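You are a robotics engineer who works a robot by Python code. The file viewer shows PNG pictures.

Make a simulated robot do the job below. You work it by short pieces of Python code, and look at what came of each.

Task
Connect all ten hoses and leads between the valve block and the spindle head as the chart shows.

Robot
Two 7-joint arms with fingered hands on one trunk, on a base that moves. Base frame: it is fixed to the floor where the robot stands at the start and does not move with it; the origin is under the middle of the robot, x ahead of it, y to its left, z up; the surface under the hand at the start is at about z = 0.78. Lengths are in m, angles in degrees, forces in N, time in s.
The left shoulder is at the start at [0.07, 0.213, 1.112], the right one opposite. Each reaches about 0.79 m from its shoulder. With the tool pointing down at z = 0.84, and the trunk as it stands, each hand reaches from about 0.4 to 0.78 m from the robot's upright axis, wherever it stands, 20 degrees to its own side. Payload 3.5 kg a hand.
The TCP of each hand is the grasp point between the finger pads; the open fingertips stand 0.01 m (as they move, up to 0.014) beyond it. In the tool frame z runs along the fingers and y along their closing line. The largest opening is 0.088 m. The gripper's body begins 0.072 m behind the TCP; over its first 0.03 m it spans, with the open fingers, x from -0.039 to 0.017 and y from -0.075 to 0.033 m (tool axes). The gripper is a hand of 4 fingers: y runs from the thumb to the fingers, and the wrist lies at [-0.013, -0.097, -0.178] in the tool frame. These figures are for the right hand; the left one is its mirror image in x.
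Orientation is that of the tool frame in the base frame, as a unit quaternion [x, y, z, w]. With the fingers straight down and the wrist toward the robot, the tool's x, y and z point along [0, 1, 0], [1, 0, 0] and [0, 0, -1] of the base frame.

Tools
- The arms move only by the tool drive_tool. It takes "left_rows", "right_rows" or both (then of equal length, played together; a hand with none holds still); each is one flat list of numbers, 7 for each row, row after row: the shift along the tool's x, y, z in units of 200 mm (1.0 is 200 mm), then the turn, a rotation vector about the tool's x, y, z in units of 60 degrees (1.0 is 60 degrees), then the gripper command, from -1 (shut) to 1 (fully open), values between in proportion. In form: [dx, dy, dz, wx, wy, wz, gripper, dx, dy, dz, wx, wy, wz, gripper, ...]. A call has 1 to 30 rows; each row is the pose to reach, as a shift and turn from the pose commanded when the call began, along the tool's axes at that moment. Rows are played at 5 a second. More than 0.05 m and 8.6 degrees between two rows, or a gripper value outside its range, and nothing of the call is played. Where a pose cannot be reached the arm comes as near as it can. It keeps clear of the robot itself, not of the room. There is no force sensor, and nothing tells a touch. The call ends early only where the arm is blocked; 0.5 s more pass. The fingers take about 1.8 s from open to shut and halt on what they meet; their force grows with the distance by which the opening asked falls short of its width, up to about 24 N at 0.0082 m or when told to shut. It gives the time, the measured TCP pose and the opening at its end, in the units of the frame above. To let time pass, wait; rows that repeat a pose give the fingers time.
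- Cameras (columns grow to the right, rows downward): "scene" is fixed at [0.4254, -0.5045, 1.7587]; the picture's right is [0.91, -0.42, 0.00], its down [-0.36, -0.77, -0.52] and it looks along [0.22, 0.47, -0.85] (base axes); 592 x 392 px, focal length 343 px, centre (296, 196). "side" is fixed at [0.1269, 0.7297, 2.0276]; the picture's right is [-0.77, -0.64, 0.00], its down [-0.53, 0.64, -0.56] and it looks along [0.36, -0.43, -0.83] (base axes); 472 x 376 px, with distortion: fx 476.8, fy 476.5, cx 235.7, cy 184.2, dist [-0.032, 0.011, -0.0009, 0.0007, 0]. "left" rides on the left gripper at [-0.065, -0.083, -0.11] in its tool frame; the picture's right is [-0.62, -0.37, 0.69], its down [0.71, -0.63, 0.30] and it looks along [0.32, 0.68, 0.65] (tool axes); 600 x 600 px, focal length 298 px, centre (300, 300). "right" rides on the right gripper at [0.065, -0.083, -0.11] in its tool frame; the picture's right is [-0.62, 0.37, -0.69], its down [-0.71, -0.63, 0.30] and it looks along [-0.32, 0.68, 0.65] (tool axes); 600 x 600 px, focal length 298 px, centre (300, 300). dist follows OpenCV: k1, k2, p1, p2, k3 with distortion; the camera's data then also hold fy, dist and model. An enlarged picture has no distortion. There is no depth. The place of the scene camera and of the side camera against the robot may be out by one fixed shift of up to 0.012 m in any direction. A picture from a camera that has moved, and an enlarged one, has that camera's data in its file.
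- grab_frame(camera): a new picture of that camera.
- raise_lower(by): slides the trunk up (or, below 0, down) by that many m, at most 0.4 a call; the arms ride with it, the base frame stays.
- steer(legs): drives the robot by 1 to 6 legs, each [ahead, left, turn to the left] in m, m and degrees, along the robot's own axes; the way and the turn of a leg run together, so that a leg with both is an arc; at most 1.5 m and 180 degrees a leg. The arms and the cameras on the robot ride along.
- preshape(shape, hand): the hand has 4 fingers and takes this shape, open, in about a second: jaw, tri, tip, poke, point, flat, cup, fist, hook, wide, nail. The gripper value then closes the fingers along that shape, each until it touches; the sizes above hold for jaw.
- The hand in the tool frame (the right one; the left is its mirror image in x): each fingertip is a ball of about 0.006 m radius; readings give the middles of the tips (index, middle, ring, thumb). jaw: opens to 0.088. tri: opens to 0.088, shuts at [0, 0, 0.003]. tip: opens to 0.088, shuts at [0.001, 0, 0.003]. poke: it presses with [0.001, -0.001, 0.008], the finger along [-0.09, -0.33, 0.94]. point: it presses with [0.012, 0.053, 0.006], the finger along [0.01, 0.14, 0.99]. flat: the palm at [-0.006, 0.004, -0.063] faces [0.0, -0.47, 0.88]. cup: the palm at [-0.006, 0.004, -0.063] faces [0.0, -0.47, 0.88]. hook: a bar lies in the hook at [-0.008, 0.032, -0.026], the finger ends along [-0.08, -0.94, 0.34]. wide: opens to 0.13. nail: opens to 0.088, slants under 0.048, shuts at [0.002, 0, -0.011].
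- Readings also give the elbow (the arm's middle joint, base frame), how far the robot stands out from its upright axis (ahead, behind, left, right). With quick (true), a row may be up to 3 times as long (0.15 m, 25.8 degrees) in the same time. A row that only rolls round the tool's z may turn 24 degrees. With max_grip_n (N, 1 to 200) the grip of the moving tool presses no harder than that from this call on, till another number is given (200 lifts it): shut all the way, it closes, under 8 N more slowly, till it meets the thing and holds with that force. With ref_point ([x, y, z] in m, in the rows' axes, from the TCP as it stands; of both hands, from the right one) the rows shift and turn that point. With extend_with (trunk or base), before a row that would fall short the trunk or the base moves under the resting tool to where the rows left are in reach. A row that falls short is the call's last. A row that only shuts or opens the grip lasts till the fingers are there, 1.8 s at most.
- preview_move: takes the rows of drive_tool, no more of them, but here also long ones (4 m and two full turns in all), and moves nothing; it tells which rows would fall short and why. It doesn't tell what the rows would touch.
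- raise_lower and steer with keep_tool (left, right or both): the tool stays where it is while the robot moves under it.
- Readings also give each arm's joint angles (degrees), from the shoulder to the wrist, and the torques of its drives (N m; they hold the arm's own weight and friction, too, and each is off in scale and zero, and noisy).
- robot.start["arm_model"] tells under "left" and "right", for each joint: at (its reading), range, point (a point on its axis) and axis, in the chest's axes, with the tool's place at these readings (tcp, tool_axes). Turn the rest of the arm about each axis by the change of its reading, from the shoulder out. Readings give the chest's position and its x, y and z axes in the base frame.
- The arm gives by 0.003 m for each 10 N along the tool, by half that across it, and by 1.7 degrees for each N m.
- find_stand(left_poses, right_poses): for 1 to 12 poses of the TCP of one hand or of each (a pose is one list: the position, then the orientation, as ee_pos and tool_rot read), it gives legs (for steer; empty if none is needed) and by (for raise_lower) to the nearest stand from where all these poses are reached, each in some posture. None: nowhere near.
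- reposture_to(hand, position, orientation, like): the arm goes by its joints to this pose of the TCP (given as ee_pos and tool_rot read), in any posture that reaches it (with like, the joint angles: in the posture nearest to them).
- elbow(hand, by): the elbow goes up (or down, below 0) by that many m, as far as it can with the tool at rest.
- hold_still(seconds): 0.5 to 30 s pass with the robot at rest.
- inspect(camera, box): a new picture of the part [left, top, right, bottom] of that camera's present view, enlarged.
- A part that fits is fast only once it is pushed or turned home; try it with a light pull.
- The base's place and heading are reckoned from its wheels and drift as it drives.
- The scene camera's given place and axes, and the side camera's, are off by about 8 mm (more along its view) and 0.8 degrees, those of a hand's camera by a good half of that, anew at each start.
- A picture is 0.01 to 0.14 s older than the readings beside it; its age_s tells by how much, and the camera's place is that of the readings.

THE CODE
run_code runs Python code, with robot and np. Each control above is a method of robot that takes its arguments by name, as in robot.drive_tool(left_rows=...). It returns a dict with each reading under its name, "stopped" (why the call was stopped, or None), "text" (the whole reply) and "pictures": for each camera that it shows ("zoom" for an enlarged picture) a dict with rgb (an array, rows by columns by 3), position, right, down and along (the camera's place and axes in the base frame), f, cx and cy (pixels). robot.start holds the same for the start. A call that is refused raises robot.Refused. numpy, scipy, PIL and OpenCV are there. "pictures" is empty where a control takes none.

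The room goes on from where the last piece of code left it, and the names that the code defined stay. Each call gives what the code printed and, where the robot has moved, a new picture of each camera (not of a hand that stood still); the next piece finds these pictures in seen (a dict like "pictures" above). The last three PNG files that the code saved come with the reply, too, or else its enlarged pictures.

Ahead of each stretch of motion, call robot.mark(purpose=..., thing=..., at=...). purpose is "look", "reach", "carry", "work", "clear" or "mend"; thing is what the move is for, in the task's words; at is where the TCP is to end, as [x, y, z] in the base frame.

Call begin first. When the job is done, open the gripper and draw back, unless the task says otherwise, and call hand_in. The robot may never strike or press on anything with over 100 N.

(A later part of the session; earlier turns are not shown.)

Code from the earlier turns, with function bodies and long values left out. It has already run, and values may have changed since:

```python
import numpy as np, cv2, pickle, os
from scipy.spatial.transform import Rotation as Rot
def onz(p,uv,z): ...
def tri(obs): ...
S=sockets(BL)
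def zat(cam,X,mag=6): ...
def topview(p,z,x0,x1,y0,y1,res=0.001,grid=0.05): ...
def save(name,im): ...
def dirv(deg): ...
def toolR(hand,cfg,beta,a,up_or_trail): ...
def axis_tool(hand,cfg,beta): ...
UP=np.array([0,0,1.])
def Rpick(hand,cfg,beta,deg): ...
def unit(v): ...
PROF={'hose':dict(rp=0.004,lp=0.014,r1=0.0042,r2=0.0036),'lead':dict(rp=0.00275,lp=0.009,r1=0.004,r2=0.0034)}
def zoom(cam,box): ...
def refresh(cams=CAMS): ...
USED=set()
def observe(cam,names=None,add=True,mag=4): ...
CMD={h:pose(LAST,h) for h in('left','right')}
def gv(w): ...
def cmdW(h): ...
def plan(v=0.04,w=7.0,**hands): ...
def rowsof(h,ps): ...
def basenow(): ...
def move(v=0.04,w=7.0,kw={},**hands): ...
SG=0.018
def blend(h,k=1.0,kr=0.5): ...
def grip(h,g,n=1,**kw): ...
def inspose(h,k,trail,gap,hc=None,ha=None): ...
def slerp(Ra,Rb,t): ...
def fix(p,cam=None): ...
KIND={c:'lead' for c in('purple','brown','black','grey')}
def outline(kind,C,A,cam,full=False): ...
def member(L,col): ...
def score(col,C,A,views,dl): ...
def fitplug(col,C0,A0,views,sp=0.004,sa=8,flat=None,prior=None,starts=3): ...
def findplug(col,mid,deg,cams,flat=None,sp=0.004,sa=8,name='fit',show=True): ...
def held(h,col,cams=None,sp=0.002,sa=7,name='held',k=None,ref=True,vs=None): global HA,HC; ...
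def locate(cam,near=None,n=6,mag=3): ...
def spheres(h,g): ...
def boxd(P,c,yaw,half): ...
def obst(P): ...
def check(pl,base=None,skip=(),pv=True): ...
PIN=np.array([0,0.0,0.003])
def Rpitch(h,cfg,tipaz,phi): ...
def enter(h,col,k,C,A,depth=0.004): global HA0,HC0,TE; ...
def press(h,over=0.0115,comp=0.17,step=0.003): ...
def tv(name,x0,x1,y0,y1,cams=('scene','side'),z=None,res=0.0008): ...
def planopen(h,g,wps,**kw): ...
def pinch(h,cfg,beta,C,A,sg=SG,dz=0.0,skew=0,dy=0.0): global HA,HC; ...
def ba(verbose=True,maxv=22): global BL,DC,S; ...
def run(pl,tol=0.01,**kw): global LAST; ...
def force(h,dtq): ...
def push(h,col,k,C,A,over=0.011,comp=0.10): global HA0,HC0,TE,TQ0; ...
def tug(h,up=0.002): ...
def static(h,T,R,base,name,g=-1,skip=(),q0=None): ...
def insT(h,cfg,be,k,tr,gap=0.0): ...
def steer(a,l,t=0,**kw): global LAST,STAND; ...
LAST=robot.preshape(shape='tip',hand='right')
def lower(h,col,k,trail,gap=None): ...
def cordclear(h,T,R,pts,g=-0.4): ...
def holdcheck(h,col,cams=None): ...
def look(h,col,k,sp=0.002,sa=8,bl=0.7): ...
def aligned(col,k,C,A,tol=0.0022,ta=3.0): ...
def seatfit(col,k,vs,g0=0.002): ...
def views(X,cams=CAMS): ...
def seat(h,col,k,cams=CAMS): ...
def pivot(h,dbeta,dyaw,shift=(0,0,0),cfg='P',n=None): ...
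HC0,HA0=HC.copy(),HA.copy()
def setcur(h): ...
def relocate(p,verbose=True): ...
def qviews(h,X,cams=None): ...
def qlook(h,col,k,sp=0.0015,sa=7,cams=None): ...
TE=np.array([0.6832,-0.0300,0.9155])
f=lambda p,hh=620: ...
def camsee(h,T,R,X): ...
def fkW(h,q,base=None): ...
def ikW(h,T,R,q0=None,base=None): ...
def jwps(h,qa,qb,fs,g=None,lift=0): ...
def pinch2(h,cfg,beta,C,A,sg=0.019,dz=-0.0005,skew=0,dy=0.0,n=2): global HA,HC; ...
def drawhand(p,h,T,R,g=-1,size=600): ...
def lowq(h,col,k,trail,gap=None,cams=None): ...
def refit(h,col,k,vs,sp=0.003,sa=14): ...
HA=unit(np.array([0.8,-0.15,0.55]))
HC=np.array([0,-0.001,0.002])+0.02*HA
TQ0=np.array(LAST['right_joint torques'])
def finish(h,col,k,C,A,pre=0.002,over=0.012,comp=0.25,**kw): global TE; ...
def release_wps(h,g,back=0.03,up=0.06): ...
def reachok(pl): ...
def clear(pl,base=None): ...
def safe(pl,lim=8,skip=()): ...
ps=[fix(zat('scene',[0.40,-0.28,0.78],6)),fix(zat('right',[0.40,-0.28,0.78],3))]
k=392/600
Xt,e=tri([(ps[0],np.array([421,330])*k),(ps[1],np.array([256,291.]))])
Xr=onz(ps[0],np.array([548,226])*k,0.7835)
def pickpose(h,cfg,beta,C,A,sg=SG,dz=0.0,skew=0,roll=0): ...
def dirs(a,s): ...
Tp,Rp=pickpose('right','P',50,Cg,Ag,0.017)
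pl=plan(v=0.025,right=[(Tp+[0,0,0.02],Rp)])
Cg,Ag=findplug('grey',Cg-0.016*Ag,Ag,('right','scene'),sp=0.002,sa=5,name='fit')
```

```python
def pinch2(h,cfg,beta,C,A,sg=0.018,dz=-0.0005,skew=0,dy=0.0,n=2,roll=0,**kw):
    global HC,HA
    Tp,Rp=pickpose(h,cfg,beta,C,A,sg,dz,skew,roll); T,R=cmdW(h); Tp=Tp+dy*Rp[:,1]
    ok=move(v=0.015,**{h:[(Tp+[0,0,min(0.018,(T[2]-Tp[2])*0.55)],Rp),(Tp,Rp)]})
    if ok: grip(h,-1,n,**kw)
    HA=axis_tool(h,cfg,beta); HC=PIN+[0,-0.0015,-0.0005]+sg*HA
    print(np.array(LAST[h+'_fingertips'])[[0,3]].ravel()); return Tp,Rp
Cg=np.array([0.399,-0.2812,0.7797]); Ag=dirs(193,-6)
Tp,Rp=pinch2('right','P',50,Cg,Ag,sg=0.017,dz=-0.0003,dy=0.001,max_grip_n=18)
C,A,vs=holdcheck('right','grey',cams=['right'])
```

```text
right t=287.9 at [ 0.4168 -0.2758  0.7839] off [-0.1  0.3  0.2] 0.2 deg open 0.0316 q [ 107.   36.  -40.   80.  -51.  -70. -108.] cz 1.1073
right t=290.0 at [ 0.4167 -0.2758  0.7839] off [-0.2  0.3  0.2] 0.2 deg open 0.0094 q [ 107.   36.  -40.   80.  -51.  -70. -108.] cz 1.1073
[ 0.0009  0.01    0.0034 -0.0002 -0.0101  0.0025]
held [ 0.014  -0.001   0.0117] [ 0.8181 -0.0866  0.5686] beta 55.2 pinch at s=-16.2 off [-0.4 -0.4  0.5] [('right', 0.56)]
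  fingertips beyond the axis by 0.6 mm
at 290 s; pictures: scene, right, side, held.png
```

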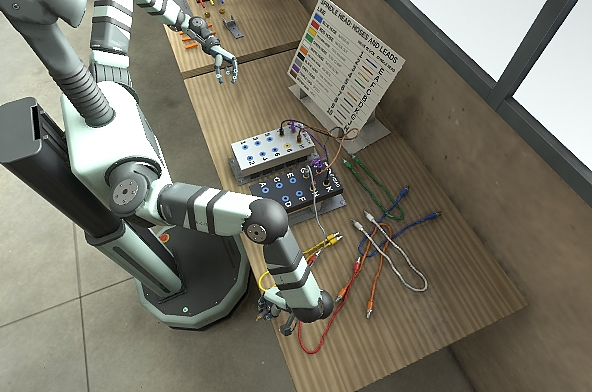

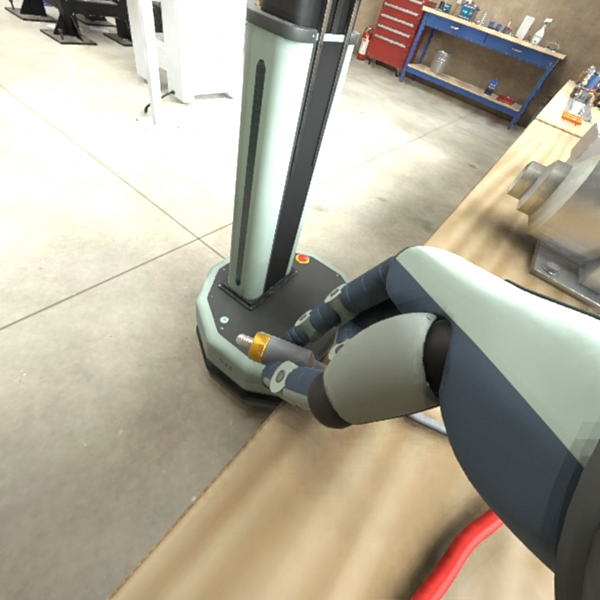

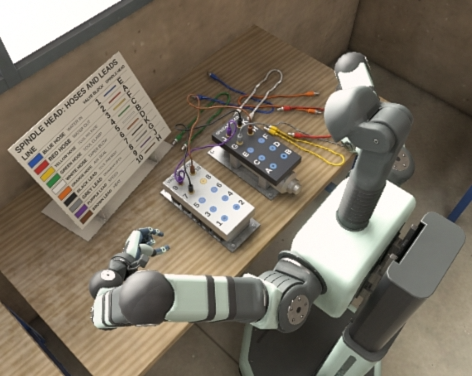

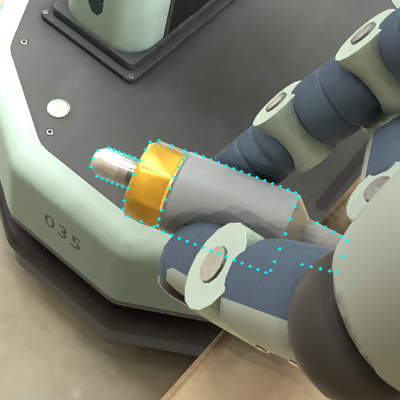

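```python
T,R=cmdW('right'); Th,Rh=inspose('right','8',172,0.022)
static('right',*inspose('right','8',172,-0.005),basenow(),'8')
wr=[(T+[0.008,0.008,0.03],slerp(R,Rh,0.04),-1,0.02),(np.array([0.52,-0.2,0.915]),slerp(R,Rh,0.38)),(np.array([0.63,-0.12,1.0]),slerp(R,Rh,0.72)),
    (np.array([0.715,0.0,1.06]),slerp(R,Rh,0.95)),(np.array([0.70,0.12,1.04]),Rh),(Th+[-0.02,-0.005,0.05],Rh),(Th,Rh,-1,0.02)]
pl=plan(v=0.035,w=6,right=wr); print(safe(pl))
pl=plan(v=0.035,w=6,right=wr[:3])
if safe(pl):
    robot.mark(purpose='carry',thing='second grey lead plug to socket 8',at=[float(x) for x in Th]); ok=run(pl)
    p=zoom('scene',[240,150,420,340]); save('z',cv2.resize(p['rgb'],None,fx=2,fy=2,interpolation=cv2.INTER_CUBIC))
```

```text
8                      [ 115   15   28  125  -21   55 -124] e 0.000 m 19 {'valve': (20, 'tmcp'), 'p7': (17, 'mpip')}
right 27 rows; margin (8, 19) err 0.0000 end q [ 123.   13.   28.  127.  -15.   54. -114.] {'table': (2.7, 'ttip', 0), 'valve': (32.0, 'ttip', 26), 'spindle': (32.3, 'cam', 26), 'p10': (32.4, 'itip', 26), 'p7': (26.5, 'mpip', 26)}
True
right 14 rows; margin (15, 11) err 0.0000 end q [ 155.   14.  -47.  117.  -64.  -25. -108.] {'table': (2.4, 'ttip', 0)}
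right t=293.3 at [ 0.6314 -0.1207  1.0002] off [ 1.4 -0.7  0.2] 0.1 deg open 0.0094 q [ 156.   14.  -46.  117.  -62.  -25. -108.] cz 1.1073
at 294 s; pictures: scene, right, side, z.png
```

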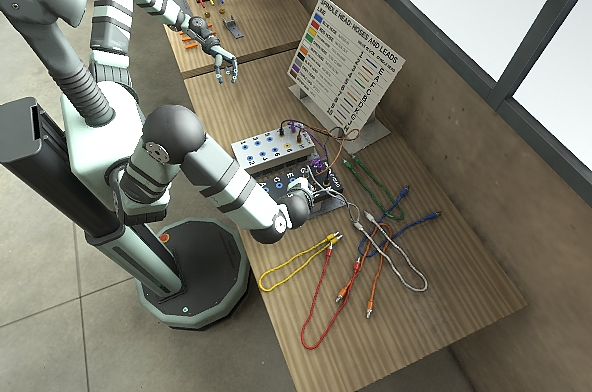

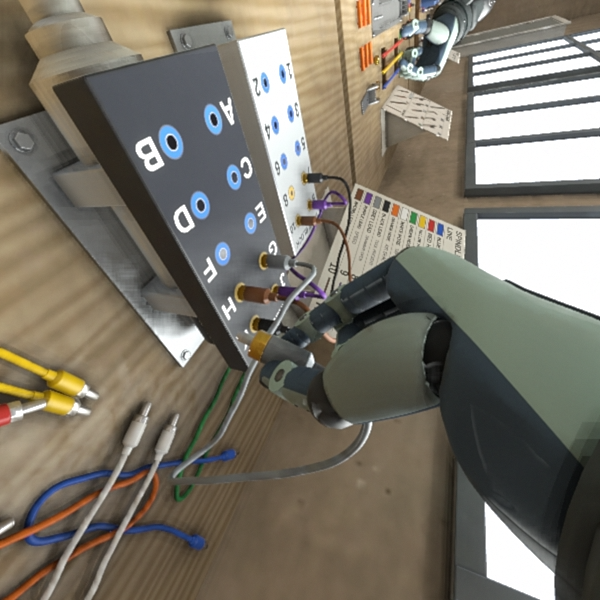

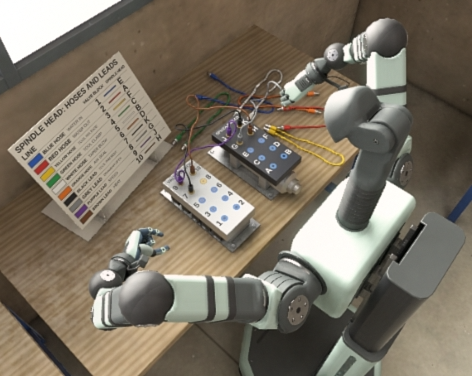

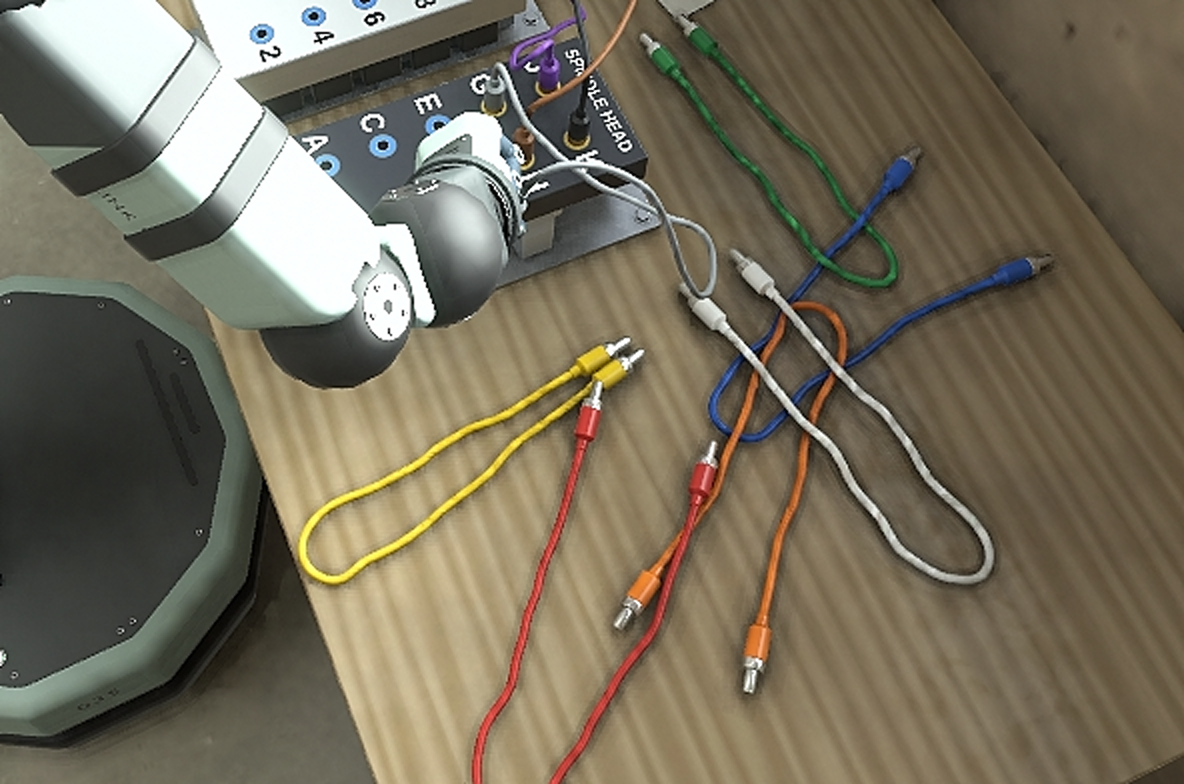

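```python
pl=plan(v=0.035,w=6,right=wr[3:])
if safe(pl): ok=run(pl)
C,A,vs=qlook('right','grey','8',sp=0.003,sa=12)
```

```text
right 15 rows; margin (8, 7) err 0.0000 end q [ 123.   13.   28.  127.  -15.   54. -114.] {'valve': (32.0, 'ttip', 14), 'spindle': (32.3, 'cam', 14), 'p10': (32.4, 'itip', 14), 'p7': (26.5, 'mpip', 14)}
right t=298.7 at [0.6961 0.1796 0.9008] off [0.9 0.6 0.5] 0.2 deg open 0.0093 q [133.  -9.  12. 127. -29.  56. -97.] cz 1.1087
   right rings ['6'][ 0.4  -0.51  0.08  0.04  0.04  0.02]
   left rings ['5', '6', '8'][ 0.07  0.34 -0.01 -0.1   0.02  0.03]
held [0.0131 0.0002 0.0104] [ 0.8327 -0.0099  0.5536] beta 56.4 pinch at s=-14.8 off [-0.5 -0.3  0.7] [('right', 0.47), ('left', 0.35), ('scene', 0.27)]
  tip - socket [-0.3  1.9 14.6] shoulder - socket [-0.3  1.2 23.6] tilt [-0.3  4.5]
  beyond axis 1.1 mm; tips [ 0.0009  0.01    0.0034 -0.0002 -0.0099  0.0024] camera-borne TCP - cmd [0.3 0.3 1.3]
at 299 s; pictures: scene, right, side, held.png
```

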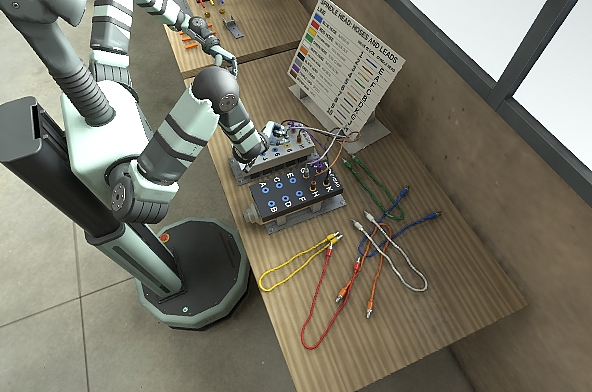

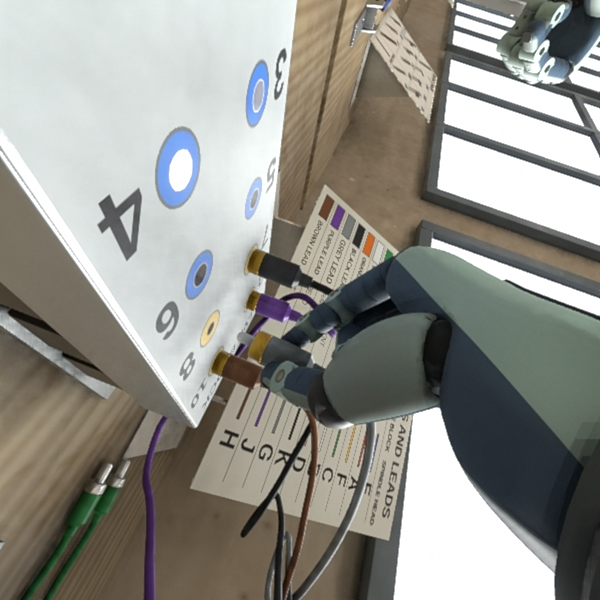

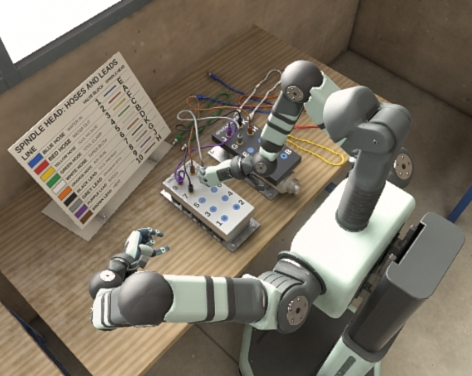

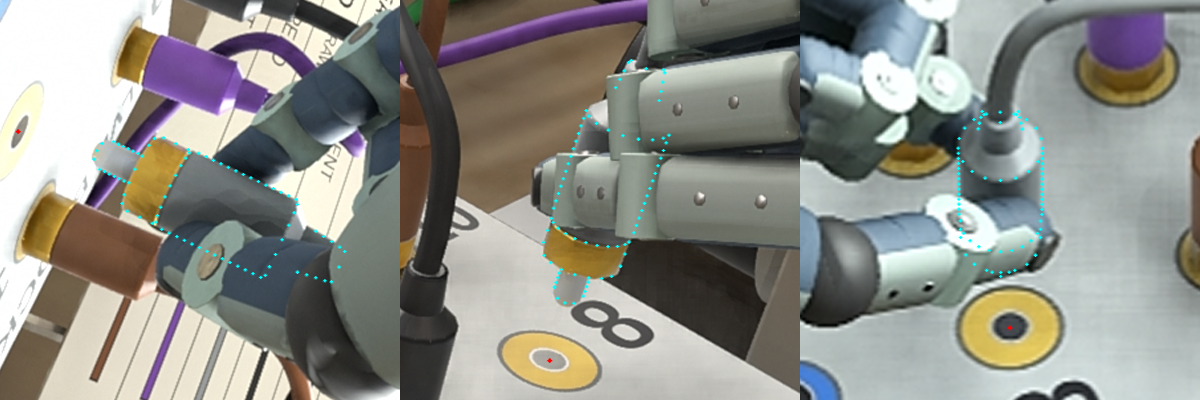

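```python
q0=LAST['right_joint angles']
for tr in (168,172): static('right',*inspose('right','8',tr,-0.006),basenow(),'8 %d'%tr,q0=q0)
CMD['right']=(CMD['right'][0]+np.array([0.0005,0.0004,0.0007]),CMD['right'][1])
C,A,vs=lowq('right','grey','8',170)
```

```text
8 168                  [ 118   10   30  124   -8   57 -113] e 0.000 m 20 {'valve': (19, 'ipip'), 'p7': (15, 'mpip')}
8 172                  [ 118   11   25  124  -20   53 -122] e 0.000 m 20 {'valve': (19, 'ipip'), 'p7': (17, 'mpip')}
right 3 rows; margin (18, 0) err 0.0000 end q [ 125.    6.   25.  126.  -13.   54. -109.] {'valve': (20.9, 'itip', 2), 'spindle': (29.6, 'cam', 2), 'p10': (28.8, 'itip', 1), 'p7': (18.0, 'mpip', 2)}
right t=299.9 at [0.6962 0.1792 0.8897] off [0.8 0.1 0.9] 0.3 deg open 0.0093 q [131.  -8.  15. 126. -21.  55. -98.] cz 1.109
   right rings ['6'][-0.21  0.16 -0.04 -0.01 -0.02 -0.  ]
   left rings ['5', '6', '8'][ 0.01  0.31  0.16 -0.1   0.03  0.04]
held [0.0136 0.0003 0.011 ] [ 0.8343 -0.0049  0.5513] beta 56.5 pinch at s=-15.5 off [-0.3 -0.3  0.5] [('right', 0.47), ('left', 0.28), ('scene', 0.28)]
  tip - socket [0.2 0.1 2.3] shoulder - socket [ 0.2  0.  11.3] tilt [-0.1  0.3]
  beyond axis 2.4 mm; tips [ 0.0009  0.01    0.0034 -0.0002 -0.0099  0.0024] camera-borne TCP - cmd [ 2.1  1.  -0.1]
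at 300 s; pictures: scene, right, side, held.png
```

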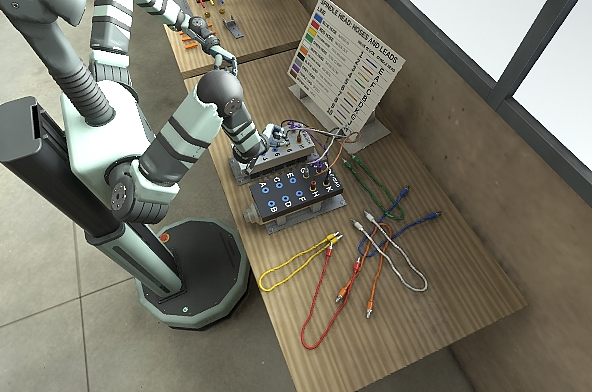

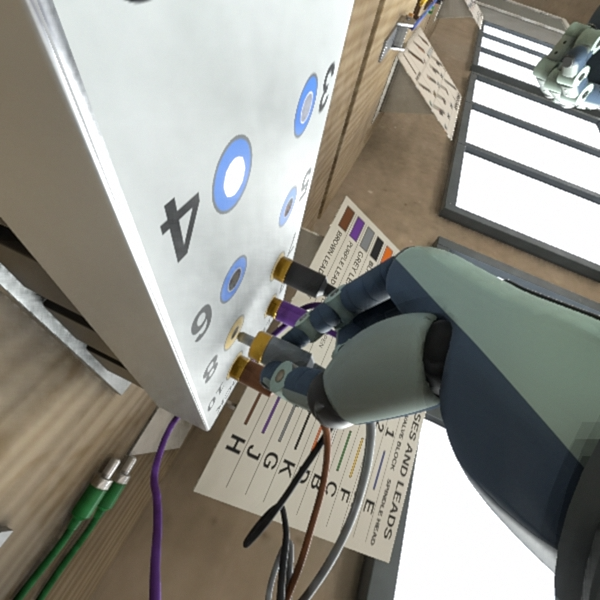

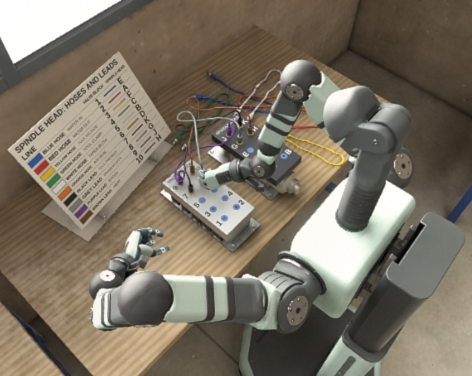

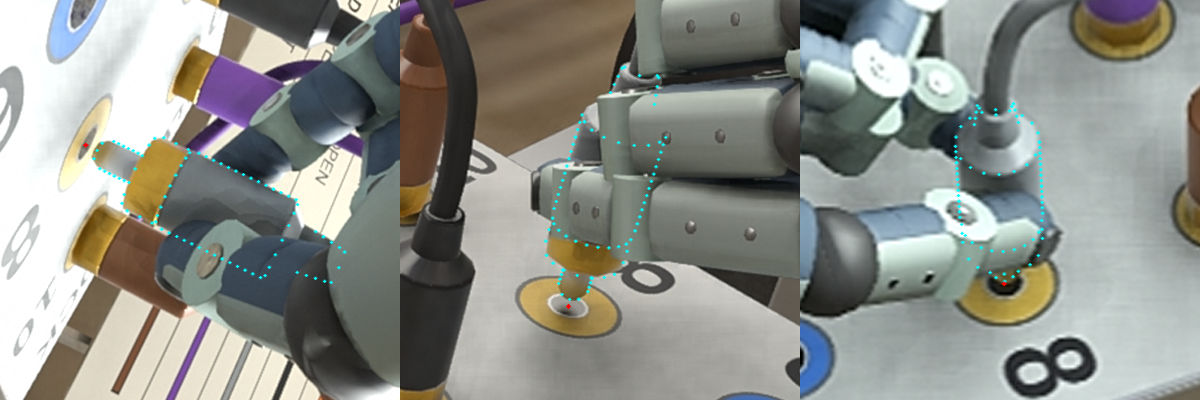

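```python
def push(h,col,k,C,A,over=0.012,comp=0.25,**kw):
    global HC0,HA0,TE,TQ0
    HC0,HA0=HC.copy(),HA.copy(); T,R=cmdW(h); tip=C+PROF[KIND[col]]['lp']*A; d=S[k]-tip
    robot.mark(purpose='work',thing='push %s %s plug into %s'%(col,KIND[col],k),at=[float(x) for x in T+S[k]-C])
    T1=T+[d[0],d[1],0]; up=-d[2]; lat=np.r_[A[:2],0]*(0.017+PROF[KIND[col]]['lp']); TE=T1+lat+[0,0,S[k][2]+0.0005-C[2]]; y=unit(np.r_[R[:2,1],0])
    zs=([max(0,up-0.002)*0.6] if np.hypot(d[0],d[1])>0.0008 else [])+[max(0,up-0.001),up+0.001]
    end=T[2]-TE[2]+over; zs+=list(np.linspace(up+0.001,end,int(np.ceil((end-up)/0.0032))+1)[1:])
    TQ0=np.array(LAST[h+'_joint torques'])
    pl={h:[(T1-[0,0,z]+lat*np.clip((z-up-0.001)/0.006,0,1)-y*comp*min(over,max(0,z-up-0.002)),R,-1) for z in zs]}
    r=robot.preview_move(**{h+'_rows':rowsof(h,pl[h])})
    if 'every row is in reach' not in r['text']: print(r['text'][:300]); return False
    ok=run(pl,tol=0.025,**kw); print('force on hand',np.round(force(h,np.array(LAST[h+'_joint torques'])-TQ0),1)); return ok
def qseat(h,col,k,cams=None):
    refresh(['left','right'])
    vs=qviews(h,S[k]+[0,0,0.012],cams); return seatfit(col,k,vs)+(vs,)
ok=push('right','grey','8',C,A,over=0.0125,comp=0.25,max_grip_n=20); USED.add('8')
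C,A,vs=qseat('right','grey','8')
```

```text
right t=302.3 at [0.6942 0.1782 0.874 ] off [-0.4  2.1  8.5] 0.9 deg open 0.0088 q [ 127.   -9.   12.  124.  -26.   58. -102.] cz 1.1088
force on hand [ 5.9  6.3 12.7]
   right rings []
   left rings ['5', '6'][ 0.69 -0.2   0.06  0.04  0.1  -0.03]
seat grey 8 gap 0.8 xy [ 0.2 -0.1] top leans [-0.3 -0.5] [('right', 0.23), ('left', 0.17), ('scene', 0.27)]
at 302 s; pictures: scene, right, side, seat.png
```

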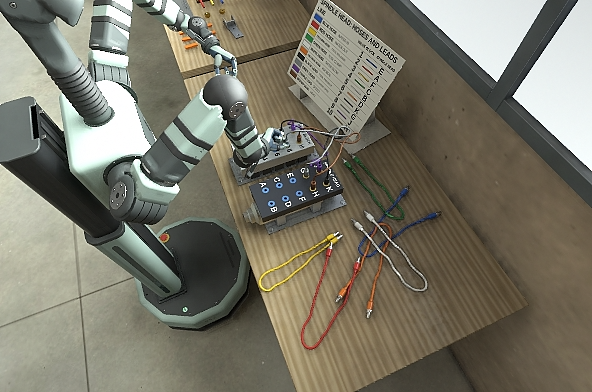

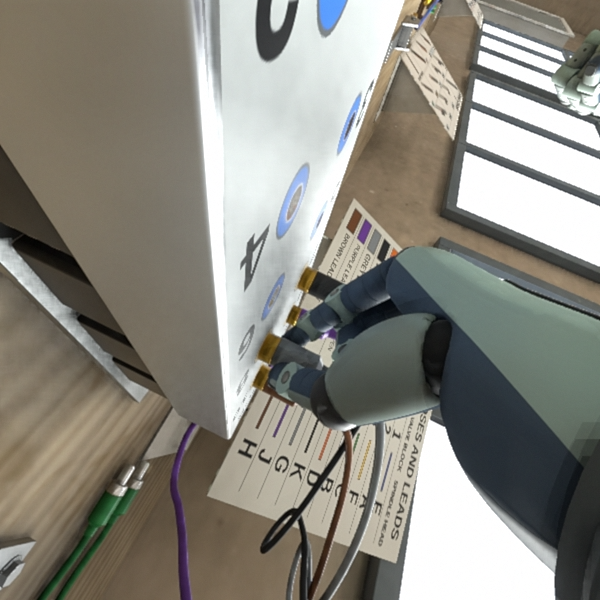

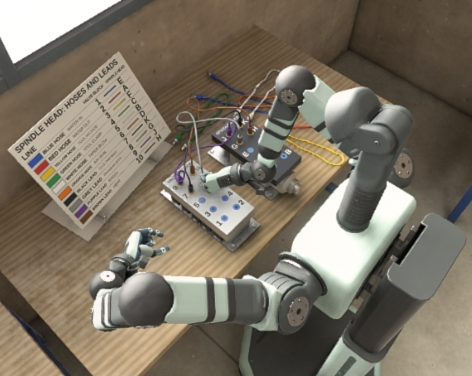

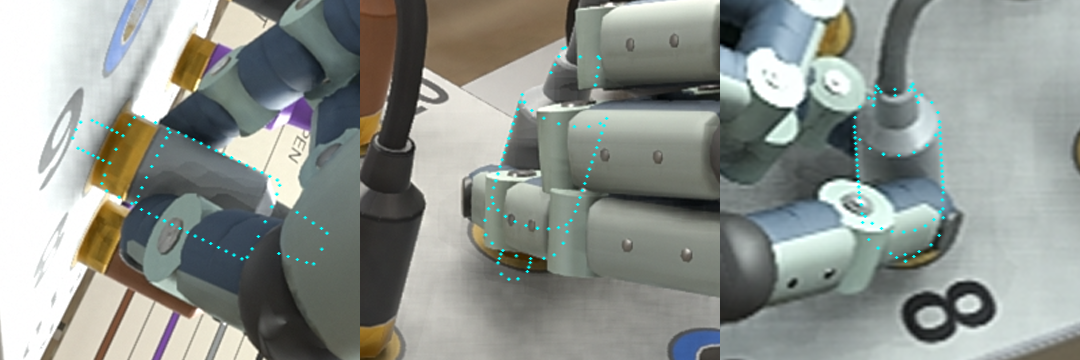

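```python
ok=tug('right',0.002)
C,A,vs=qseat('right','grey','8')
tv('tv',0.40,1.08,-0.5,0.15,res=0.0009)
```

```text
right t=303.3 at [0.6952 0.1794 0.8775] off [-0.   0.2 -2.5] 0.4 deg open 0.0085 q [129.  -9.  14. 125. -22.  56. -99.] cz 1.1076
force on hand [-0.7  0.1 -5.1]
   right rings ['6'][ 0.39  0.5   0.06 -0.04  0.03 -0.  ]
   left rings ['5', '6'][ 0.03  0.51 -0.1  -0.18  0.06  0.05]
seat grey 8 gap 0.2 xy [-0.1 -0.1] top leans [0.5 0.2] [('right', 0.37), ('left', 0.19), ('scene', 0.26)]
at 303 s; pictures: scene, right, side, seat.png, tv.png
```

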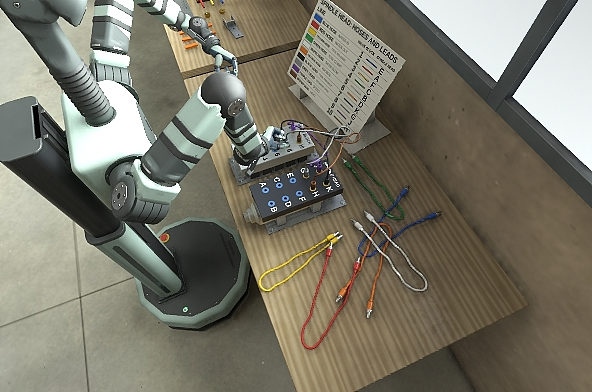

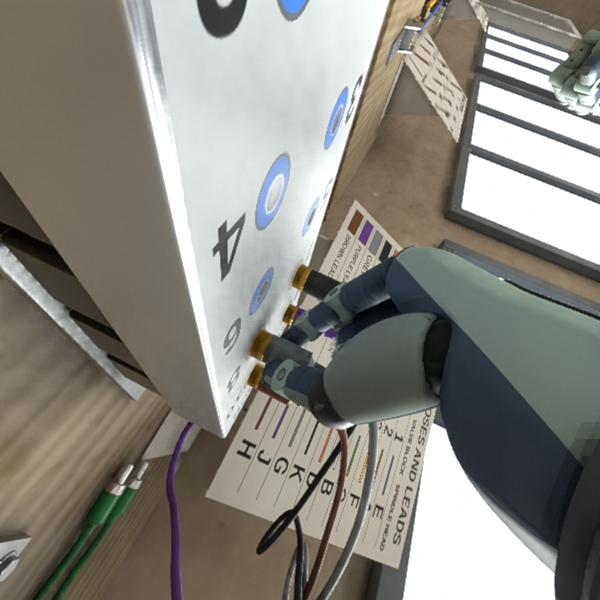

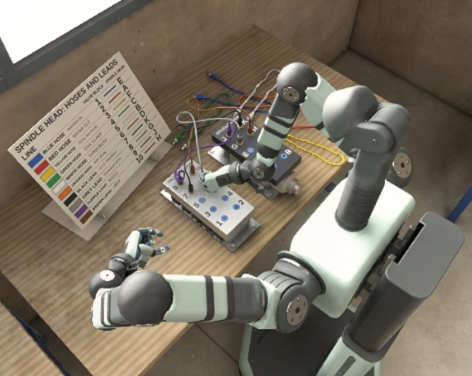

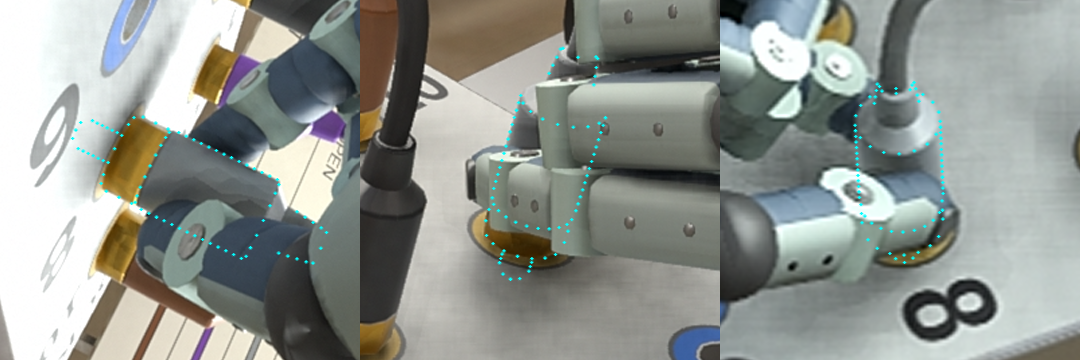

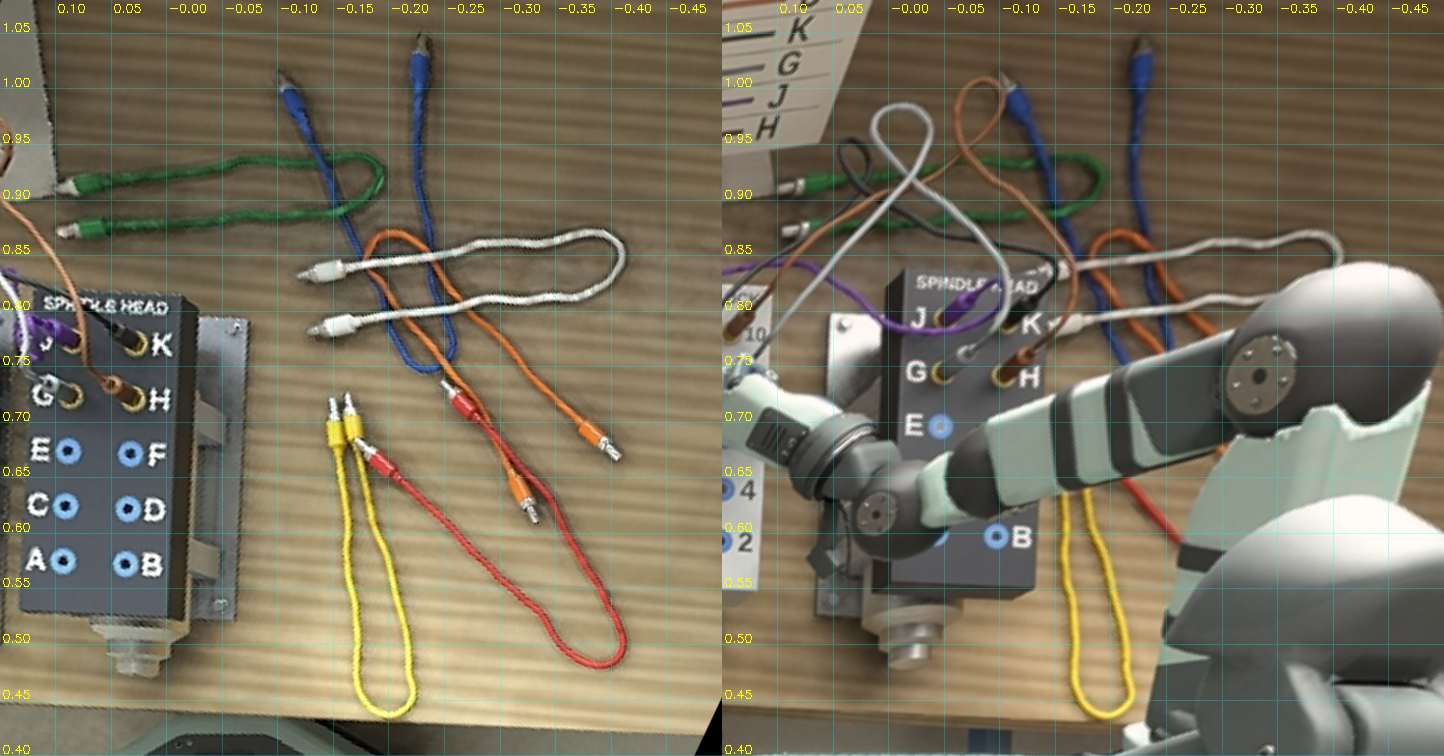

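```python
Cy,Ay=findplug('yellow',(0.692,-0.152),4,('scene',),flat=0.7877,sp=0.002,sa=5,name='fit')
Cy2,Ay2=findplug('yellow',(0.696,-0.168),8,('scene',),flat=0.7877,sp=0.002,sa=5,name='fit2')
tv('tv',0.56,0.76,-0.26,-0.05,cams=('scene',),res=0.0003)
b=basenow(); q0=LAST['right_joint angles']
for be in (45,50):
    static('right',*pickpose('right','N',be,Cy+[0,0.01,0],Ay,0.018),b,'pick N %d'%be,g=-0.35,q0=[125,30,0,100,0,0,-60])
for roll in (0,-15,-25):
    static('right',*pickpose('right','P',50,Cy+[0,0.005,0],Ay,0.018,roll=roll),b,'pick P roll %d'%roll,g=-0.35,q0=[125,30,0,100,0,0,60])
for tr in (190,215,240,265):
  for qq in ([125,30,0,100,0,0,30],):
    static('right',*insT('right','N',53,'F',tr),b,'F N %d'%tr,q0=qq)
for tr in (180,190): static('right',*insT('right','P',53,'F',tr),b,'F P %d'%tr,q0=q0)
for tr in (160,170,180): static('right',*insT('right','P',53,'3',tr),b,'3 P %d'%tr,q0=q0)
```

```text
fit shoulder [ 0.7059 -0.1517  0.7877] dir 6.0 slope 0.0 [('scene', 0.44)]
fit2 shoulder [ 0.7105 -0.1658  0.7877] dir 11.5 slope 0.0 [('scene', 0.41)]
pick N 45              [ 116   49  -12   92  -50  -20 -144] e 0.000 m 28 {}
pick N 50              [ 118   48  -12   91  -47  -23 -140] e 0.000 m 32 {}
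pick P roll 0          [112  13   9 117  53  43 108] e 0.000 m 27 {'table': (13, 'rdip'), 'spindle': (-23, 'wrist'), 'pH': (17, 'cam')}
pick P roll -15        [102  -6   3 112  68  35 128] e 0.000 m 16 {'table': (13, 'rdip'), 'spindle': (-55, 'wrist'), 'pH': (9, 'cam')}
pick P roll -25        [ 95 -12   1 107  77  28 133] e 0.000 m 7 {'table': (13, 'rdip'), 'spindle': (-78, 'wrist'), 'pH': (21, 'cam')}
F N 190                [130 -22  21 144  70  30 160] e 0.004 m 0 {'spindle': (14, 'rpip')}
F N 215                [131   2  10 144  55  70 118] e 0.033 m 0 {'spindle': (14, 'rdip')}
F N 240                [146  48 -21 139 -40  32 -19] e 0.000 m 5 {'spindle': (14, 'rdip')}
F N 265                [145  47 -22 123 -41  -2 -21] e 0.000 m 21 {'spindle': (15, 'rdip'), 'pH': (18, 'idip')}
F P 180                [ 144   32  -27  134  -55    6 -153] e 0.000 m 10 {}
F P 190                [ 143   32  -28  128  -56   -7 -154] e 0.000 m 16 {}
3 P 160                [123 -22  54 130  76  53 -15] e 0.003 m 0 {}
3 P 170                [111   1  59 133  58  65 -61] e 0.000 m 11 {}
3 P 180                [ 117   10   39  135   -6   59 -118] e 0.000 m 9 {}
at 303 s; pictures: fit.png, fit2.png, tv.png
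```

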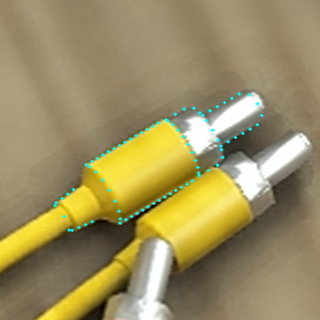

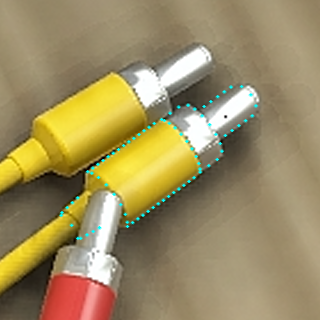

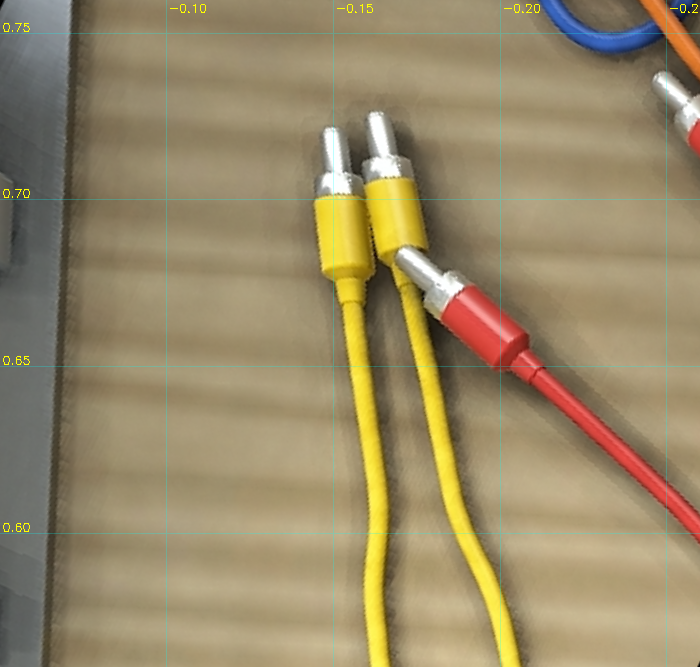

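```python
g=gv(0.027)
Rp=Rpick('right','N',48,5); 
def thumbT(P,R,w): return np.array(P)-R@np.array([0,-w/2-0.006,0.0015])
Tq=thumbT([0.632,-0.1685,0.7875],Rp,0.026); print(Tq)
T,R=cmdW('right'); w0=release_wps('right',g,0.028,0.05)
wr=w0+[(np.array([0.625,0.09,0.985]),slerp(R,Rp,0.3),g),(np.array([0.615,-0.05,0.975]),slerp(R,Rp,0.75),g),(Tq+[-0.005,0,0.11],Rp,g),(Tq+[0,0,0.03],Rp,g,0.03)]
pl=planopen('right',g,wr)
if safe(pl):
    robot.mark(purpose='clear',thing='grey lead plug in 8',at=[float(x) for x in w0[-1][0]]); grip('right',g)
    robot.mark(purpose='reach',thing='yellow hose plug',at=[float(x) for x in Tq]); ok=run(pl)
    refresh(); blend('right')
    C,A,vs=seat('right','grey','8',cams=('left','scene','side'))
    p=fix(zat('right',[0.67,-0.16,0.787],2.5)); save('z',np.hstack([topview(p,0.786,0.58,0.76,-0.24,-0.08,0.0003,grid=0.02),p['rgb']]))
    print(LAST['right_fingertips'])
```

```text
[ 0.6293 -0.1497  0.7886]
right 17 rows; margin (0, 4) err 0.0376 end q [  92.   93.   65.  108.   25.  -26. -172.] {'table': (30.5, 'itip', 16), 'valve': (13.1, 'ttip', 0), 'spindle': (30.3, 'cam', 0), 'p8': (3.7, 'ttip', 0), 'p7': (14.1, 'idip', 0)}
right hand would fall short: row 6, 7, 8, 9, 10 (row 6: joint 4 at its end (1 is at the shoulder); short by 0.039 m and 2.0 degrees; another posture of the arm reaches the last pose; with extend_with the robot looks for a place from which the rows are in reach)
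at 303 s; pictures: scene, side
```

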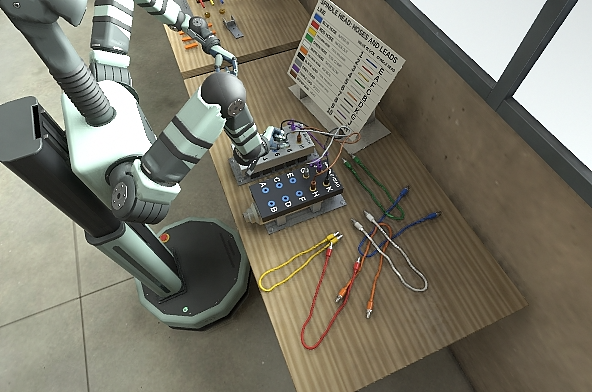

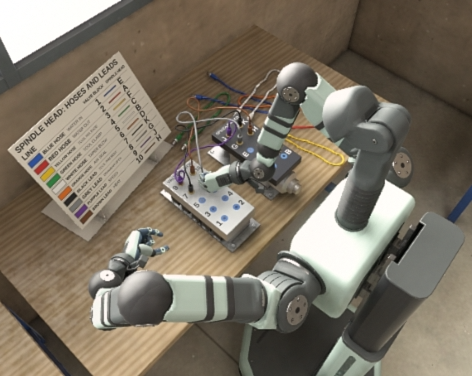

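```python
qP=[130,25,0,120,-30,20,-135]; qN=[140,45,-20,120,-40,0,-20]; qpN=[118,48,-12,91,-47,-23,-140]
for B in ([0.12,0.2,0,1.11],[0.10,0.24,0,1.11],[0.13,0.15,0,1.11]):
    print(B)
    static('right',*pickpose('right','N',48,Cy+[0,0.03,0],Ay,0.018),B,'pick y',g=-0.35,q0=qpN)
    static('right',*insT('right','N',53,'F',265),B,'F N',q0=qN)
    for k,tr in (('3',170),('6',170),('4',170),('2',175),('1',170),('D',190),('E',185),('C',185),('A',185),('B',190)): static('right',*insT('right','P',53,k,tr),B,k,q0=qP)
    for cfg in 'PN': static('right',*pickpose('right',cfg,48,np.array([0.68,-0.395,0.7877]),dirv(-135),0.018),B,'pick o '+cfg,g=-0.35,q0=[110,36,-34,77,-39,-77,-111] if cfg=='P' else [114,11,-14,100,43,-1,48])
```

```text
[0.12, 0.2, 0, 1.11]
pick y                 [ 106   44    4   77  -42  -25 -133] e 0.000 m 39 {}
F N                    [134  46  -4 108 -34  -5 -12] e 0.000 m 36 {'spindle': (15, 'rdip'), 'pH': (18, 'idip')}
3                      [114   8  48 121  17  53 -98] e 0.000 m 23 {}
6                      [ 119   14   34  118   -3   45 -111] e 0.000 m 26 {}
4                      [ 119   14   35  127   -1   53 -111] e 0.000 m 17 {}
2                      [ 118   16   31  135  -15   56 -125] e 0.000 m 9 {}
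1                      [112   7  55 128  35  61 -85] e 0.000 m 16 {}
D                      [ 142   36  -19  123  -48   -7 -150] e 0.000 m 21 {}
E                      [ 136   34   -2  119  -37    5 -142] e 0.000 m 25 {}
C                      [ 140   35   -8  129  -41    8 -148] e 0.000 m 15 {}
A                      [ 143   37  -14  139  -43   11 -157] e 0.000 m 5 {}
B                      [ 143   33  -28  132  -55   -5 -158] e 0.000 m 12 {}
pick o P               [  79   30  -17    4    0 -113 -150] e 0.163 m 2 {'table': (12, 'rdip')}
pick o N               [ 80  12 -43  26  13 -44  21] e 0.000 m 24 {}
[0.1, 0.24, 0, 1.11]
pick y                 [  98   47   12   62  -44  -35 -129] e 0.000 m 40 {}
F N                    [132  49  -3  98 -35 -12  -9] e 0.000 m 38 {'spindle': (15, 'rdip'), 'pH': (18, 'idip')}
3                      [ 118   13   37  122    1   49 -109] e 0.000 m 22 {}
6                      [ 120   18   26  117  -13   39 -118] e 0.000 m 27 {}
4                      [ 121   19   26  126  -15   47 -121] e 0.000 m 18 {}
2                      [ 121   22   22  134  -26   48 -136] e 0.000 m 10 {}
1                      [ 118   13   40  130    7   58 -105] e 0.000 m 14 {}
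D                      [ 141   40  -20  114  -49  -14 -147] e 0.000 m 25 {}
E                      [ 135   37   -5  112  -39   -3 -140] e 0.000 m 32 {}
C                      [ 140   36  -12  122  -43    0 -146] e 0.000 m 22 {}
A                      [ 143   35  -21  132  -49    2 -153] e 0.000 m 12 {}
B                      [ 144   37  -30  123  -55  -12 -153] e 0.000 m 19 {}
pick o P               [  80   33  -18    4    0 -111 -151] e 0.198 m 2 {'table': (12, 'rdip')}
pick o N               [ 74  22 -51   8   0 -50  31] e 0.024 m 6 {}
[0.13, 0.15, 0, 1.11]
pick y                 [ 110   40    3   87  -40  -16 -135] e 0.000 m 37 {}
F N                    [133  44   1 115 -31   4 -12] e 0.000 m 29 {'spindle': (15, 'rdip'), 'pH': (18, 'idip')}
3                      [107   3  60 115  34  55 -91] e 0.000 m 26 {}
6                      [ 115    9   44  115   11   48 -103] e 0.000 m 29 {}
4                      [114   8  49 123  21  56 -96] e 0.000 m 21 {}
2                      [ 114    9   48  131   15   60 -101] e 0.000 m 13 {}
1                      [104  -1  67 121  56  61 -74] e 0.000 m 22 {}
D                      [ 140   34  -11  129  -44    2 -151] e 0.000 m 15 {}
E                      [ 134   31    6  124  -33   14 -140] e 0.000 m 20 {}
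C                      [ 136   33    2  134  -35   18 -147] e 0.000 m 10 {}
A                      [ 137   40    2  143  -33   22 -156] e 0.000 m 1 {}
B                      [ 143   35  -18  139  -47    4 -160] e 0.000 m 5 {}
pick o P               [  78   26  -15    4    0 -114 -148] e 0.132 m 0 {'table': (12, 'rdip')}
pick o N               [ 88   5 -26  43  33 -33   7] e 0.000 m 28 {}
at 303 s; pictures: none, as the robot has not moved
```

```python
pl=planopen('right',g,w0)
if safe(pl):
    robot.mark(purpose='clear',thing='grey lead plug in 8',at=[float(x) for x in w0[-1][0]]); grip('right',g); ok=run(pl)
    b=basenow(); robot.mark(purpose='reach',thing='yellow hose plug',at=[float(x) for x in Tq])
    steer(0.125-b[0],0.17-b[1]); observe('left'); observe('right'); ba()
    C,A,vs=seat('right','grey','8',cams=('right','left','side'))
    T,R=cmdW('right'); print(T)
    wr=[(np.array([0.62,0.06,0.98]),slerp(R,Rp,0.3),g),(np.array([0.615,-0.06,0.97]),slerp(R,Rp,0.75),g),(Tq+[-0.005,0,0.11],Rp,g),(Tq+[0,0,0.03],Rp,g,0.03)]
    pl=plan(right=wr); print(safe(pl))
```

```text
right 4 rows; margin (8, 3) err 0.0000 end q [133.  10.  37. 136.  11.  55. -92.] {'valve': (13.3, 'ttip', 0), 'spindle': (30.4, 'cam', 0), 'p8': (3.9, 'ttip', 0), 'p7': (14.4, 'idip', 0)}
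right t=304.9 at [0.6941 0.1798 0.8804] off [-1.1  0.6  0.4] 0.2 deg open 0.0268 q [129.  -9.  14. 125. -22.  56. -99.] cz 1.1086
right t=306.2 at [0.6571 0.1851 0.9359] off [-0.4 -0.8  0.4] 0.2 deg open 0.0269 q [144.  -8.  24. 136.  -6.  55. -84.] cz 1.1083
None [0.127, 0.1654, 0.3]
left 1(1.1,-0.4) 2(1.1,-0.3) 3(1.0,-0.3) 4(1.0,-0.2) 5(1.0,-0.3) 6(1.0,-0.2) E(1.0,0.3)
right 1(-0.4,-0.0) 2(-0.2,0.3) 3(-0.7,-0.1) 4(-0.6,0.3) 5(-1.2,-0.1) 6(-1.0,0.4)
ba: rms 0.18 valve shift [0.  0.  0.1] z 0.8601767042820314 odo [-1.61  1.14 -0.08] left [0.5 1.8 2.1]| right [ 1.5 -2.1  3.6] last [-0.06  0.79 -0.08 -0.12  0.04 -0.02]
left 6(-0.1,0.0) 5(-0.0,-0.0) 4(-0.0,0.0) 3(-0.0,-0.0) 2(0.0,0.0) 1(0.0,-0.0)
  view corr [-0.04  0.15 -0.46  0.01 -0.    0.01]
right 6(0.0,0.0) 5(0.0,0.0) 4(0.0,0.0) 3(0.0,-0.0)
  view corr [ 0.02  0.75 -0.14 -0.12  0.02 -0.02]
seat grey 8 gap 0.2 xy [ 0.1 -0. ] top leans [ 0.3 -0.2] [('right', 0.49), ('left', 0.36), ('side', 0.26)]
[0.5921 0.1507 0.9351]
right 13 rows; margin (8, 0) err 0.0000 end q [ 125.   50.   -7.   98.  -36.  -21. -144.] {'table': (30.5, 'itip', 12)}
True
at 308 s; pictures: scene, right, left, side, seat.png
```

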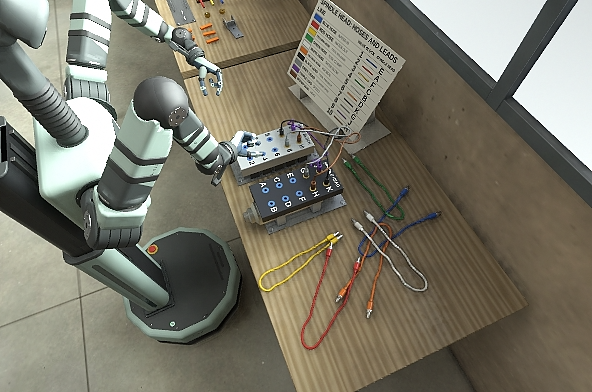

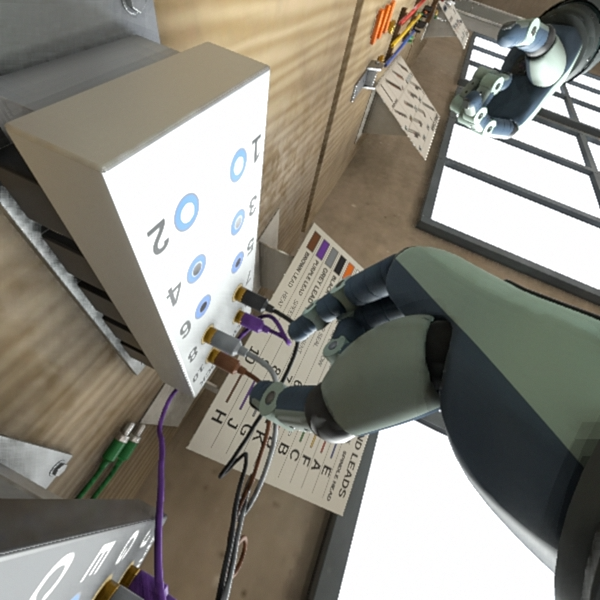

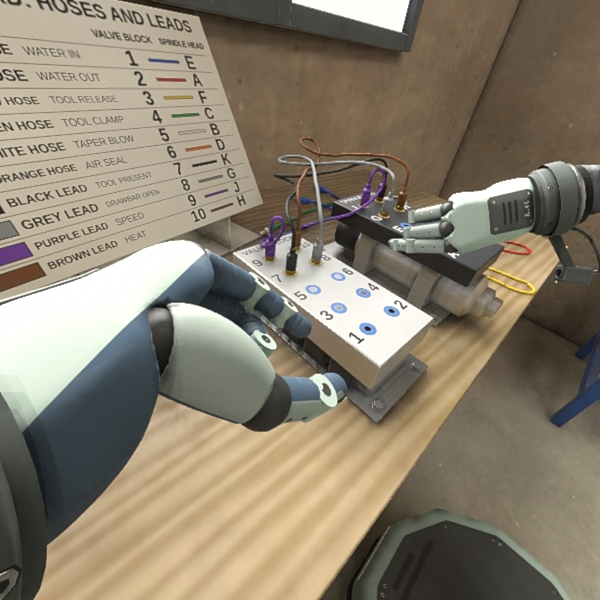

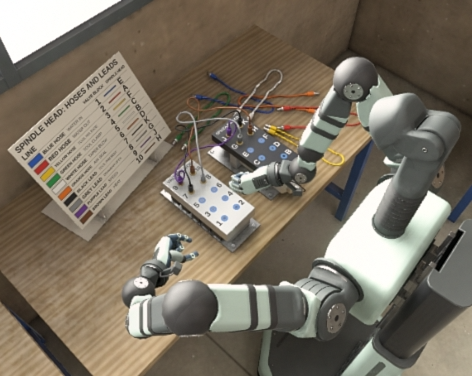

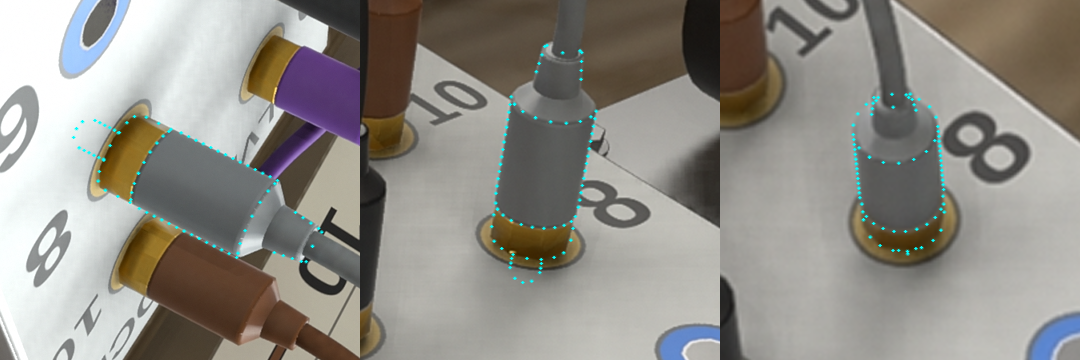

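```python
ok=run(pl); refresh(); blend('right')
p=fix(zat('right',[0.67,-0.16,0.787],2.2)); ft=np.array(LAST['right_fingertips']); T,R=cmdW('right'); print(T+ft@R.T)
save('z',np.hstack([topview(p,0.784,0.58,0.76,-0.24,-0.08,0.0003,grid=0.02),p['rgb']]))
```

```text
right t=311.3 at [ 0.6288 -0.1498  0.818 ] off [-0.5 -0.1 -0.6] 0.2 deg open 0.0269 q [ 125.   47.  -10.   99.  -40.  -19. -142.] cz 1.1092
[[ 0.6294 -0.1289  0.8163]
 [ 0.6082 -0.1539  0.8535]
 [ 0.6139 -0.157   0.8679]
 [ 0.633  -0.1694  0.8159]]
at 311 s; pictures: scene, right, side, z.png
```

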